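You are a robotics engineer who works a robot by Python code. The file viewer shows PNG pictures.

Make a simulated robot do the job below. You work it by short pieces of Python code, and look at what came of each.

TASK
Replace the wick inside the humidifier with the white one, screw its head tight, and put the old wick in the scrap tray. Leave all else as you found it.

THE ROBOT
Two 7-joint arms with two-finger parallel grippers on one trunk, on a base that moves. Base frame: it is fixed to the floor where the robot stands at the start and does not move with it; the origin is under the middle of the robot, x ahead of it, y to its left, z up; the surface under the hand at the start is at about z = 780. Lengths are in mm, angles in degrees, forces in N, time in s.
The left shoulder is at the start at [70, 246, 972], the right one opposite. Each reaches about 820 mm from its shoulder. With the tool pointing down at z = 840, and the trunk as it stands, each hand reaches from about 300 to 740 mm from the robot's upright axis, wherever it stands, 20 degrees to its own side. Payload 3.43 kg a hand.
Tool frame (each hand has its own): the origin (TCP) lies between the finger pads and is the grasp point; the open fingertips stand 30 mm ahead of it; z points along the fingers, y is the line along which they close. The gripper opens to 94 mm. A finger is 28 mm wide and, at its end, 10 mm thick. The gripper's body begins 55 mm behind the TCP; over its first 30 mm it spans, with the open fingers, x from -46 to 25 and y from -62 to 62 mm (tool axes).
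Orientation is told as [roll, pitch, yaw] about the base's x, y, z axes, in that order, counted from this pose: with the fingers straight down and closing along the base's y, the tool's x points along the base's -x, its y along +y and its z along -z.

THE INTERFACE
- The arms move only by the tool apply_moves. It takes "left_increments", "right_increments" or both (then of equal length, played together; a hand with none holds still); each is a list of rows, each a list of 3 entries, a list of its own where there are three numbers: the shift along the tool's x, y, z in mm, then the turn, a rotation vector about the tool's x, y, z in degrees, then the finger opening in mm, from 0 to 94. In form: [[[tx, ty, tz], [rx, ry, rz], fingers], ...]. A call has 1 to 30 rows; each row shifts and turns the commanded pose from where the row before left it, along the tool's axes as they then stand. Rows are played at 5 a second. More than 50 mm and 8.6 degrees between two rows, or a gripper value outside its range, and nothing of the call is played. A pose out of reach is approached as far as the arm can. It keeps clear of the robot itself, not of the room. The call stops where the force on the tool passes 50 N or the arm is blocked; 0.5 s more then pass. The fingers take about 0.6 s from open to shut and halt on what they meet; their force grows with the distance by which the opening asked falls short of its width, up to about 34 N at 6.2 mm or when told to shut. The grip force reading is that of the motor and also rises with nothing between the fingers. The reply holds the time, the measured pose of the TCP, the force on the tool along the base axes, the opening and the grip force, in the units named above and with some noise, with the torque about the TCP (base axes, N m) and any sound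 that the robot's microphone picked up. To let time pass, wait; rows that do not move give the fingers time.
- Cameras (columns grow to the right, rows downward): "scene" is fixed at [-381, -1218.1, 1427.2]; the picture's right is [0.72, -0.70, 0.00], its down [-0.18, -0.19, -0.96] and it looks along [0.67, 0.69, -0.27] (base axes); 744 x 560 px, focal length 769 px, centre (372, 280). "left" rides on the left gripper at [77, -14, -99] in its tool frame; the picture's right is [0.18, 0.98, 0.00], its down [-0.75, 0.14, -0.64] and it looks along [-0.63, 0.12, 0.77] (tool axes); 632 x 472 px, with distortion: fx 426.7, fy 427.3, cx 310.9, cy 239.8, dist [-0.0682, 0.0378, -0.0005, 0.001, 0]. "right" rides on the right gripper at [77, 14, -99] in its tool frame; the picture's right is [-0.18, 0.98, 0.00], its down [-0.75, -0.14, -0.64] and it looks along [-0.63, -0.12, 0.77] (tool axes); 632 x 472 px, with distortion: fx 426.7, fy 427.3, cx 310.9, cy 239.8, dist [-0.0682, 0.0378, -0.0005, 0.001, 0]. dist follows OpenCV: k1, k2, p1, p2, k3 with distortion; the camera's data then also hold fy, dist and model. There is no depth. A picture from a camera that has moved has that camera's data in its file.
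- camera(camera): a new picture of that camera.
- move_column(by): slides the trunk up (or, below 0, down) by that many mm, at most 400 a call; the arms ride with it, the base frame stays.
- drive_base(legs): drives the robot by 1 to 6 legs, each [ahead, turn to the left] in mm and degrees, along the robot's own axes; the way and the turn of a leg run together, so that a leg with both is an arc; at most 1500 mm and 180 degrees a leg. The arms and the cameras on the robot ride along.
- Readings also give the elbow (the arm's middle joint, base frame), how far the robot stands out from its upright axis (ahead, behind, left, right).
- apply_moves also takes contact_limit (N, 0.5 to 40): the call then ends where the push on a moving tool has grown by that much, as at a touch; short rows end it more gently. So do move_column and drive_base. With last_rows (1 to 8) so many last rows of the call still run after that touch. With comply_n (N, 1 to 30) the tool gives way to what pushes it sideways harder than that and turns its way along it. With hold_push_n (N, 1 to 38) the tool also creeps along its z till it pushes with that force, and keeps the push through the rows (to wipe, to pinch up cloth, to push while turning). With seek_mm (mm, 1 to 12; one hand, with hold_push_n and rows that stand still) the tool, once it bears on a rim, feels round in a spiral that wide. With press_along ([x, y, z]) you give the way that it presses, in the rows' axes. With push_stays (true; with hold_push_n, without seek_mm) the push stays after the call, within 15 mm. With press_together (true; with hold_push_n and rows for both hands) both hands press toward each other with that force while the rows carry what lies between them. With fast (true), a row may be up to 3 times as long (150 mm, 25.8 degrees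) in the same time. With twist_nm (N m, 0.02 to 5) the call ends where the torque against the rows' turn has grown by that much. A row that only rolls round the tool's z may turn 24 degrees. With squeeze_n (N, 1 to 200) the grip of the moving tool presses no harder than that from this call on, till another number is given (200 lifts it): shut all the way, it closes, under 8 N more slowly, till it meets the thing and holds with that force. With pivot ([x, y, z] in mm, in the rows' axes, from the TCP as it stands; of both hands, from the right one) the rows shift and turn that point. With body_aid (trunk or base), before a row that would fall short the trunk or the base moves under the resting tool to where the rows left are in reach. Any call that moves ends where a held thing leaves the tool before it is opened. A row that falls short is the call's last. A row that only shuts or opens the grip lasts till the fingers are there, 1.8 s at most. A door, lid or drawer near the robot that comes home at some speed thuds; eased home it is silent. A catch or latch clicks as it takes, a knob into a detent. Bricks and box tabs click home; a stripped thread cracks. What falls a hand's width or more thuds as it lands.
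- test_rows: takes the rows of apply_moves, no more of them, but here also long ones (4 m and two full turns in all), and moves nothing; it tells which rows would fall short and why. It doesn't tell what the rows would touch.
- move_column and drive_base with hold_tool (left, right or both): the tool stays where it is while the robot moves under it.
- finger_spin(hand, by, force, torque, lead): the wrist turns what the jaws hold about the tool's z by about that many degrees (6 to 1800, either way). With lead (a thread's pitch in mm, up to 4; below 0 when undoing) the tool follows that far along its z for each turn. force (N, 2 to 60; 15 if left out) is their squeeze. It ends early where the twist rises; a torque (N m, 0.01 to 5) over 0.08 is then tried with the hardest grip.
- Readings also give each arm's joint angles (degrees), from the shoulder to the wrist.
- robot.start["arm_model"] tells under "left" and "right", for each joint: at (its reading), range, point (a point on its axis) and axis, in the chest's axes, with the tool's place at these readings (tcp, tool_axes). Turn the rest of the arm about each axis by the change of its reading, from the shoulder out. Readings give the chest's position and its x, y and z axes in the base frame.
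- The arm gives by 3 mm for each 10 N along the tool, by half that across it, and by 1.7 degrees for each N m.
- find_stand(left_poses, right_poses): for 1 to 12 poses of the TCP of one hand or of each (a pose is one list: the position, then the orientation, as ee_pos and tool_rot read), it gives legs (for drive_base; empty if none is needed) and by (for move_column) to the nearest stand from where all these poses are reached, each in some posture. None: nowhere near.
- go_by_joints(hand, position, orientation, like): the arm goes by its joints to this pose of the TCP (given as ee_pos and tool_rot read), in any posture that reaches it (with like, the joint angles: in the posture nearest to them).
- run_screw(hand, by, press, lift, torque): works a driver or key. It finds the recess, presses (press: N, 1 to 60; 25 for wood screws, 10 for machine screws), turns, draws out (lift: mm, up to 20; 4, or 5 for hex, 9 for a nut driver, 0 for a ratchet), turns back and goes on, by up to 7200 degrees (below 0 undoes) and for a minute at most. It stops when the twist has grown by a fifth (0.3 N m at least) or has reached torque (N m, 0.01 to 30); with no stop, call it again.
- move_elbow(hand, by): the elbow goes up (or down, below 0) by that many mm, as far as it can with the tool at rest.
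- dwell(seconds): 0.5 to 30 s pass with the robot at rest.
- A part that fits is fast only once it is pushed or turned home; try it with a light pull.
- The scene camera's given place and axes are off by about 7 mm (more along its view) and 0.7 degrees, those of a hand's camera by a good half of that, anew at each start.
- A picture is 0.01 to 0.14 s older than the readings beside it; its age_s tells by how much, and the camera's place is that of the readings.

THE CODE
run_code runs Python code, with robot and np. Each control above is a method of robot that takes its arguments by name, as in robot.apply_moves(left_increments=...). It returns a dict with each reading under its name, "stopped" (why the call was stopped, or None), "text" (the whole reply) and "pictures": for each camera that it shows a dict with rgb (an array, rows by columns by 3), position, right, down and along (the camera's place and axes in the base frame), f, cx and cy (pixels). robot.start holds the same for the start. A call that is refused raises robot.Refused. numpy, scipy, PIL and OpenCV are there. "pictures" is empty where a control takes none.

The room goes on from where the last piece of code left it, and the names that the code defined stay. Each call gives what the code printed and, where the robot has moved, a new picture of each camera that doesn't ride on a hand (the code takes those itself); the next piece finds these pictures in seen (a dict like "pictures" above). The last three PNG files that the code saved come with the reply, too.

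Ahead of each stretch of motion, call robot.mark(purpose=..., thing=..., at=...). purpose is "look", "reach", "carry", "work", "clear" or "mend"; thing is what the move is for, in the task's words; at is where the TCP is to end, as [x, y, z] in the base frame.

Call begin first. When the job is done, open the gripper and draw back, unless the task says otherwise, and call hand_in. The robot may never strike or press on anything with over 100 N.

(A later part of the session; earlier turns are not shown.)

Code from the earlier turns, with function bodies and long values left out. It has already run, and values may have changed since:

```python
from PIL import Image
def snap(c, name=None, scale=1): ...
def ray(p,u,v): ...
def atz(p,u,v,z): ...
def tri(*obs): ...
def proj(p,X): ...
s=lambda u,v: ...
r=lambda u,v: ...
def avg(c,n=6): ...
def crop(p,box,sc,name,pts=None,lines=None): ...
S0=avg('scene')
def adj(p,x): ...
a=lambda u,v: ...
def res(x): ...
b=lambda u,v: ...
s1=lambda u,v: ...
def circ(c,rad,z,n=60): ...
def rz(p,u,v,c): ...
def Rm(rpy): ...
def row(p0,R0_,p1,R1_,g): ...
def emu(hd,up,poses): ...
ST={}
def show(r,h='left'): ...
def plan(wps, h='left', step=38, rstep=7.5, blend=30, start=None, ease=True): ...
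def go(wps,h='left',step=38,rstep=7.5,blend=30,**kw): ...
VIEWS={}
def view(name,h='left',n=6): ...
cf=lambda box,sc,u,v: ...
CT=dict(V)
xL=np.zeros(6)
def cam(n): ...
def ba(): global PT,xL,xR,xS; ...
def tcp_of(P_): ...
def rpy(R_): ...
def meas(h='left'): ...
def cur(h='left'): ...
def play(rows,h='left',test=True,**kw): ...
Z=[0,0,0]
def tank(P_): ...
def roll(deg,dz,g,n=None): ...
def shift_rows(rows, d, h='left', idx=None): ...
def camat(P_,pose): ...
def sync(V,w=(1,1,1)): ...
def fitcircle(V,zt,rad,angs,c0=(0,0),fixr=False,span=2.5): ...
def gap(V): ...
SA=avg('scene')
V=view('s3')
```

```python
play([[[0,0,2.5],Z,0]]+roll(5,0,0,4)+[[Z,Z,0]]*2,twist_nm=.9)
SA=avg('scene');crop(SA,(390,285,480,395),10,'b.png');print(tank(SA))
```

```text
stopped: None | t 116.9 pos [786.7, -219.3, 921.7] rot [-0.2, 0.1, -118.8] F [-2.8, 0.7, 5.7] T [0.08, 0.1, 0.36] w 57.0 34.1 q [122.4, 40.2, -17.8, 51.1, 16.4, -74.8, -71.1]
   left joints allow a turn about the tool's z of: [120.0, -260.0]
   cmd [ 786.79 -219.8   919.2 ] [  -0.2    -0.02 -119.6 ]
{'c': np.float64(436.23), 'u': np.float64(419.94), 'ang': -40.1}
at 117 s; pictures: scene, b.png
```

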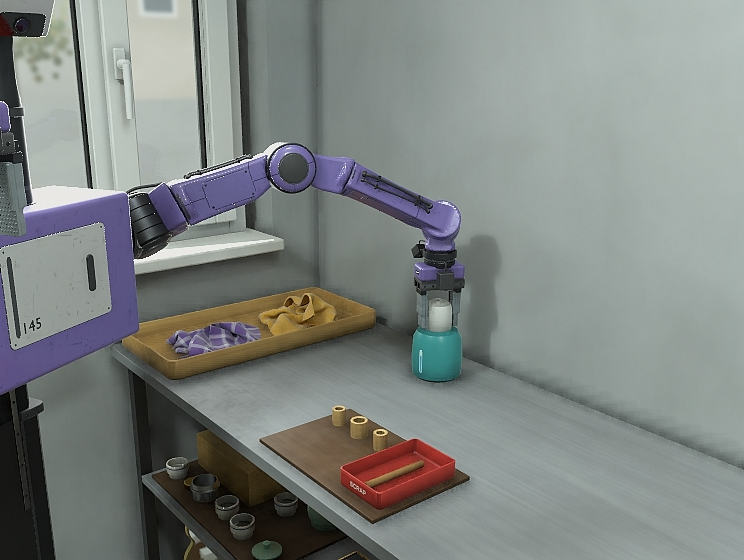

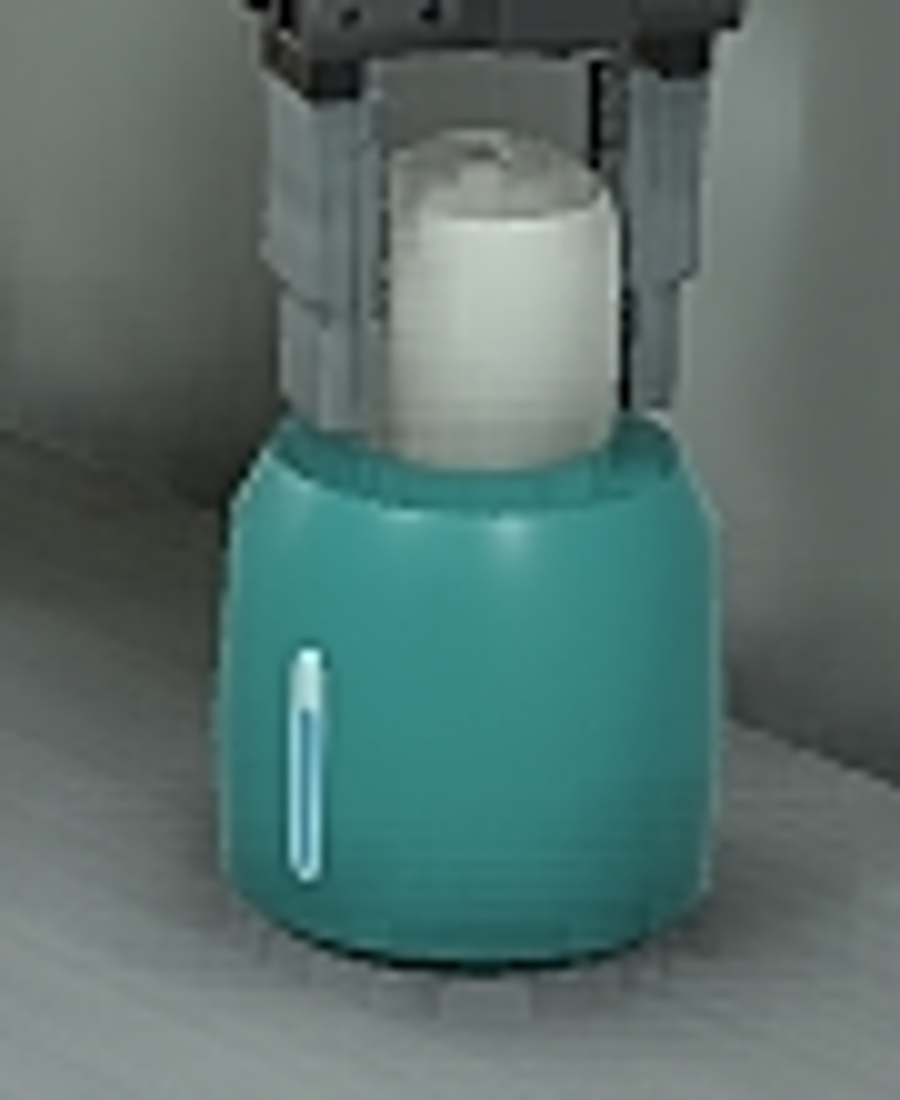

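```python
robot.mark(purpose='clear',thing='humidifier head',at=[700,-170,1040])
play([[Z,Z,82]])
p=cur()[0]
go([([p[0],p[1],1005],[0,0,-112],88),([700,-170,1040],[0,0,-90],94)],blend=20)
SA=avg('scene');crop(SA,(240,270,500,540),4,'a.png');print(tank(S0),tank(SA))
im=np.hstack([S0['rgb'][285:395,400:472],SA['rgb'][285:395,400:472]]);Image.fromarray(im).resize((144*8,110*8),Image.BICUBIC).save('b.png')
V=view('end');crop(V,(0,0,632,472),2,'l.png')
```

```text
stopped: None | t 118.1 pos [786.2, -219.9, 919.3] rot [-0.2, 0.1, -118.8] F [-0.1, 0.7, 0.0] T [0.02, -0.03, 0.0] w 82.1 0.1 q [122.4, 40.2, -17.8, 51.1, 16.4, -74.8, -71.0]
   left joints allow a turn about the tool's z of: [120.0, -260.0]
   cmd [ 786.79 -219.8   919.2 ] [  -0.2    -0.02 -119.6 ]
stopped: None | t 120.1 pos [698.8, -171.7, 1036.4] rot [0.0, 0.0, -89.7] F [0.9, 0.3, 0.2] T [0.01, -0.01, 0.02] w 94.1 0.0 q [156.1, 23.3, -37.7, 87.2, 16.8, -70.5, -44.5]
   left joints allow a turn about the tool's z of: [150.0, -240.0]
   cmd [ 700. -170. 1040.] [  0.   0. -90.]
{'c': np.float64(435.11), 'u': np.float64(417.99), 'ang': -42.6} {'c': np.float64(436.21), 'u': np.float64(419.95), 'ang': -40.0}
at 120 s; pictures: scene, a.png, b.png, l.png
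```

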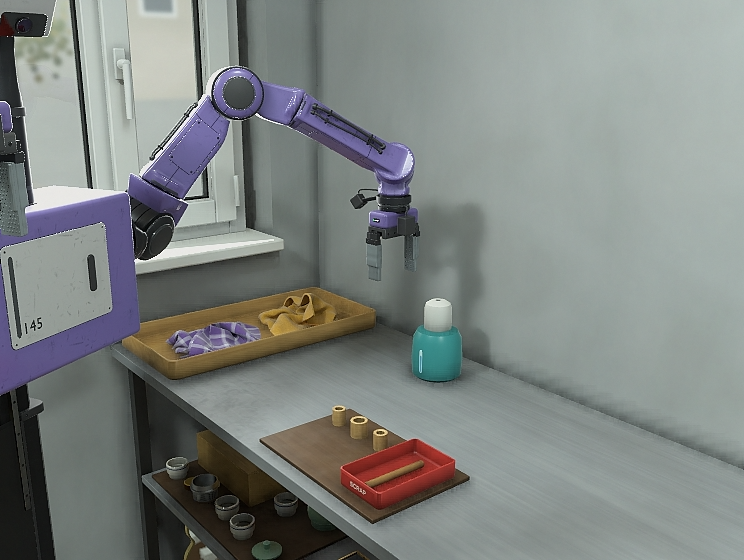

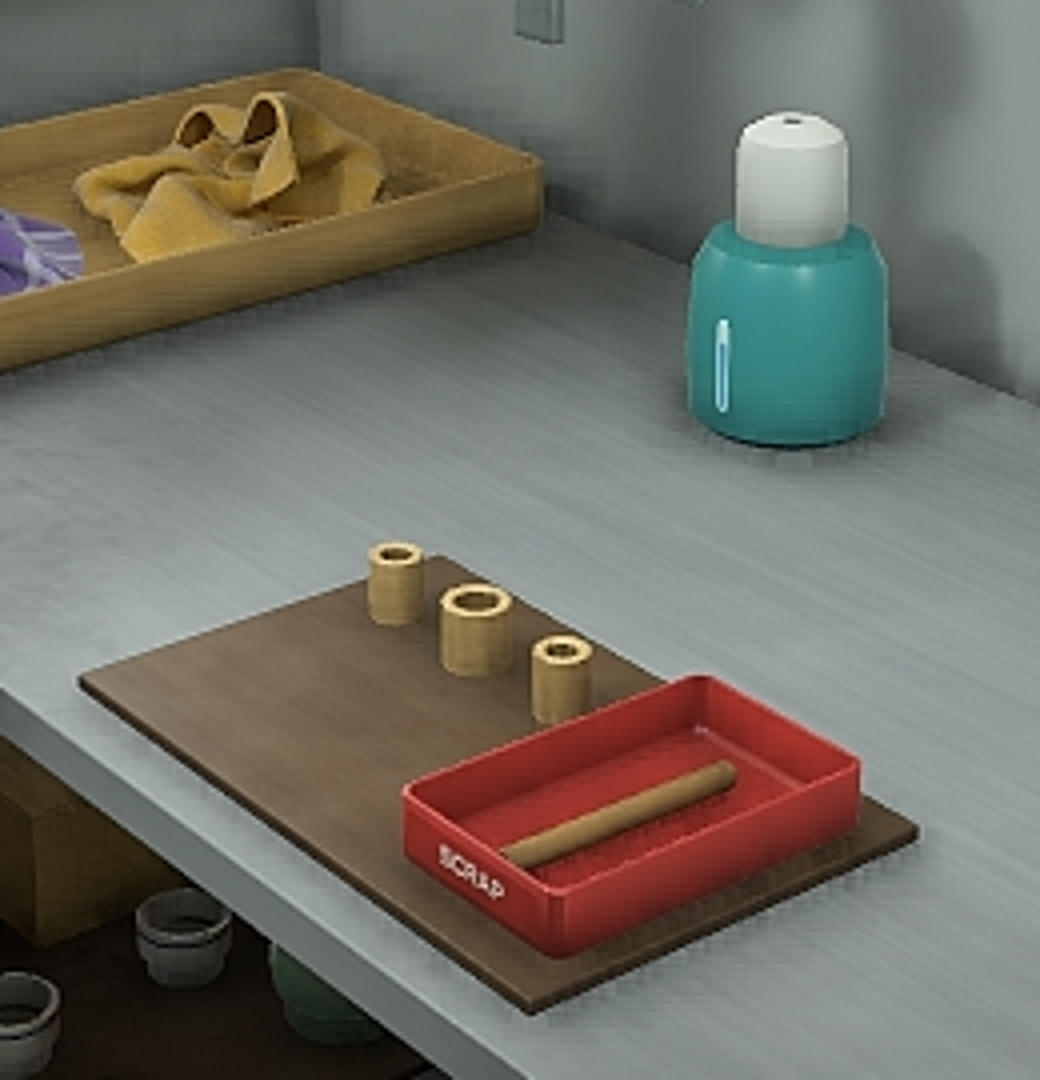

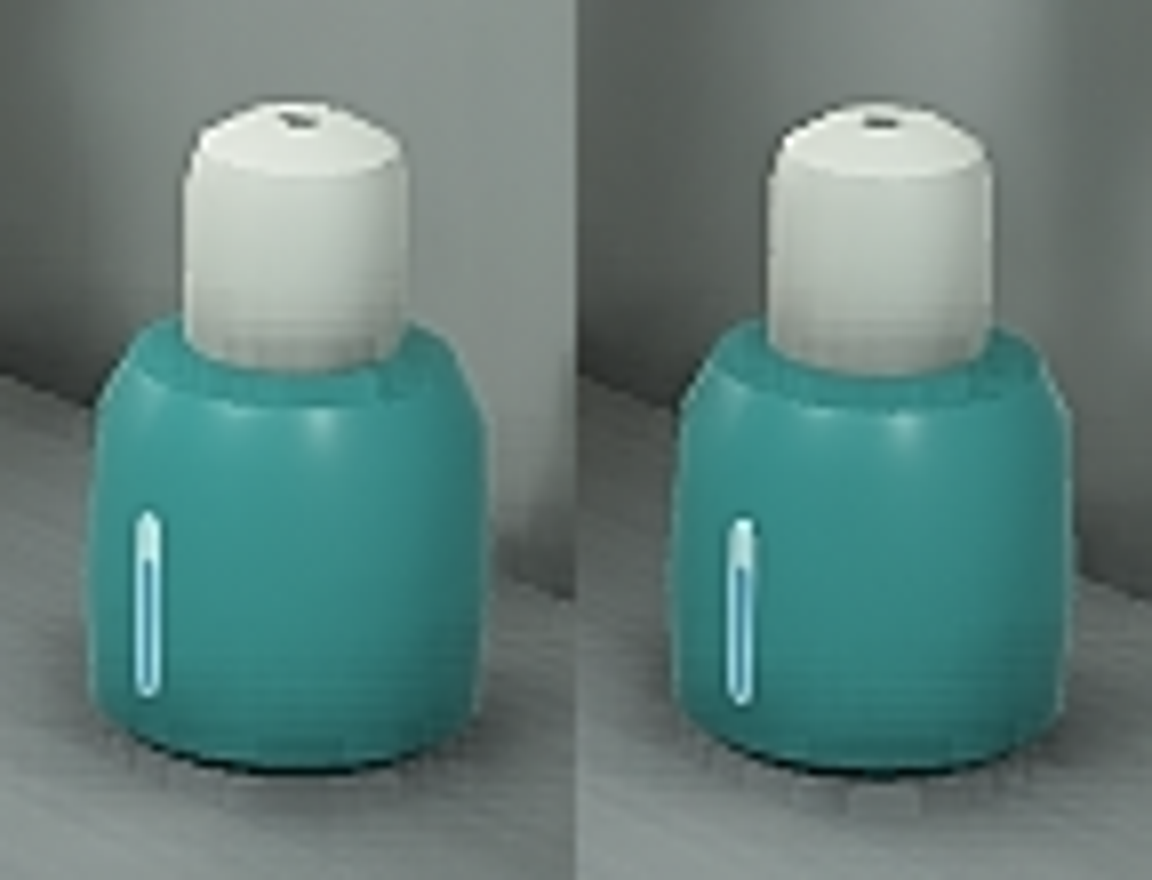

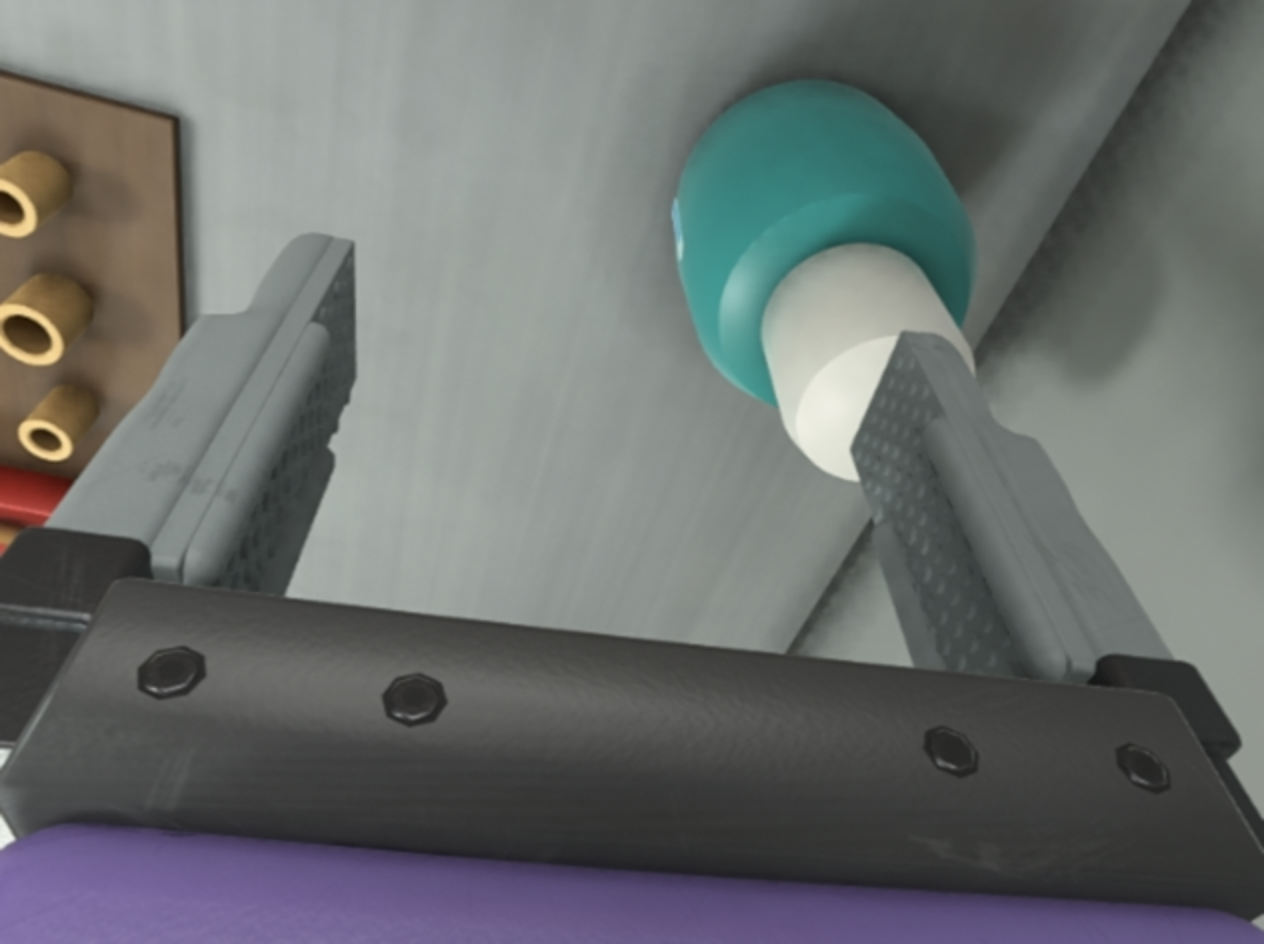

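Request:
hand_in()

```text
Handed in.
```

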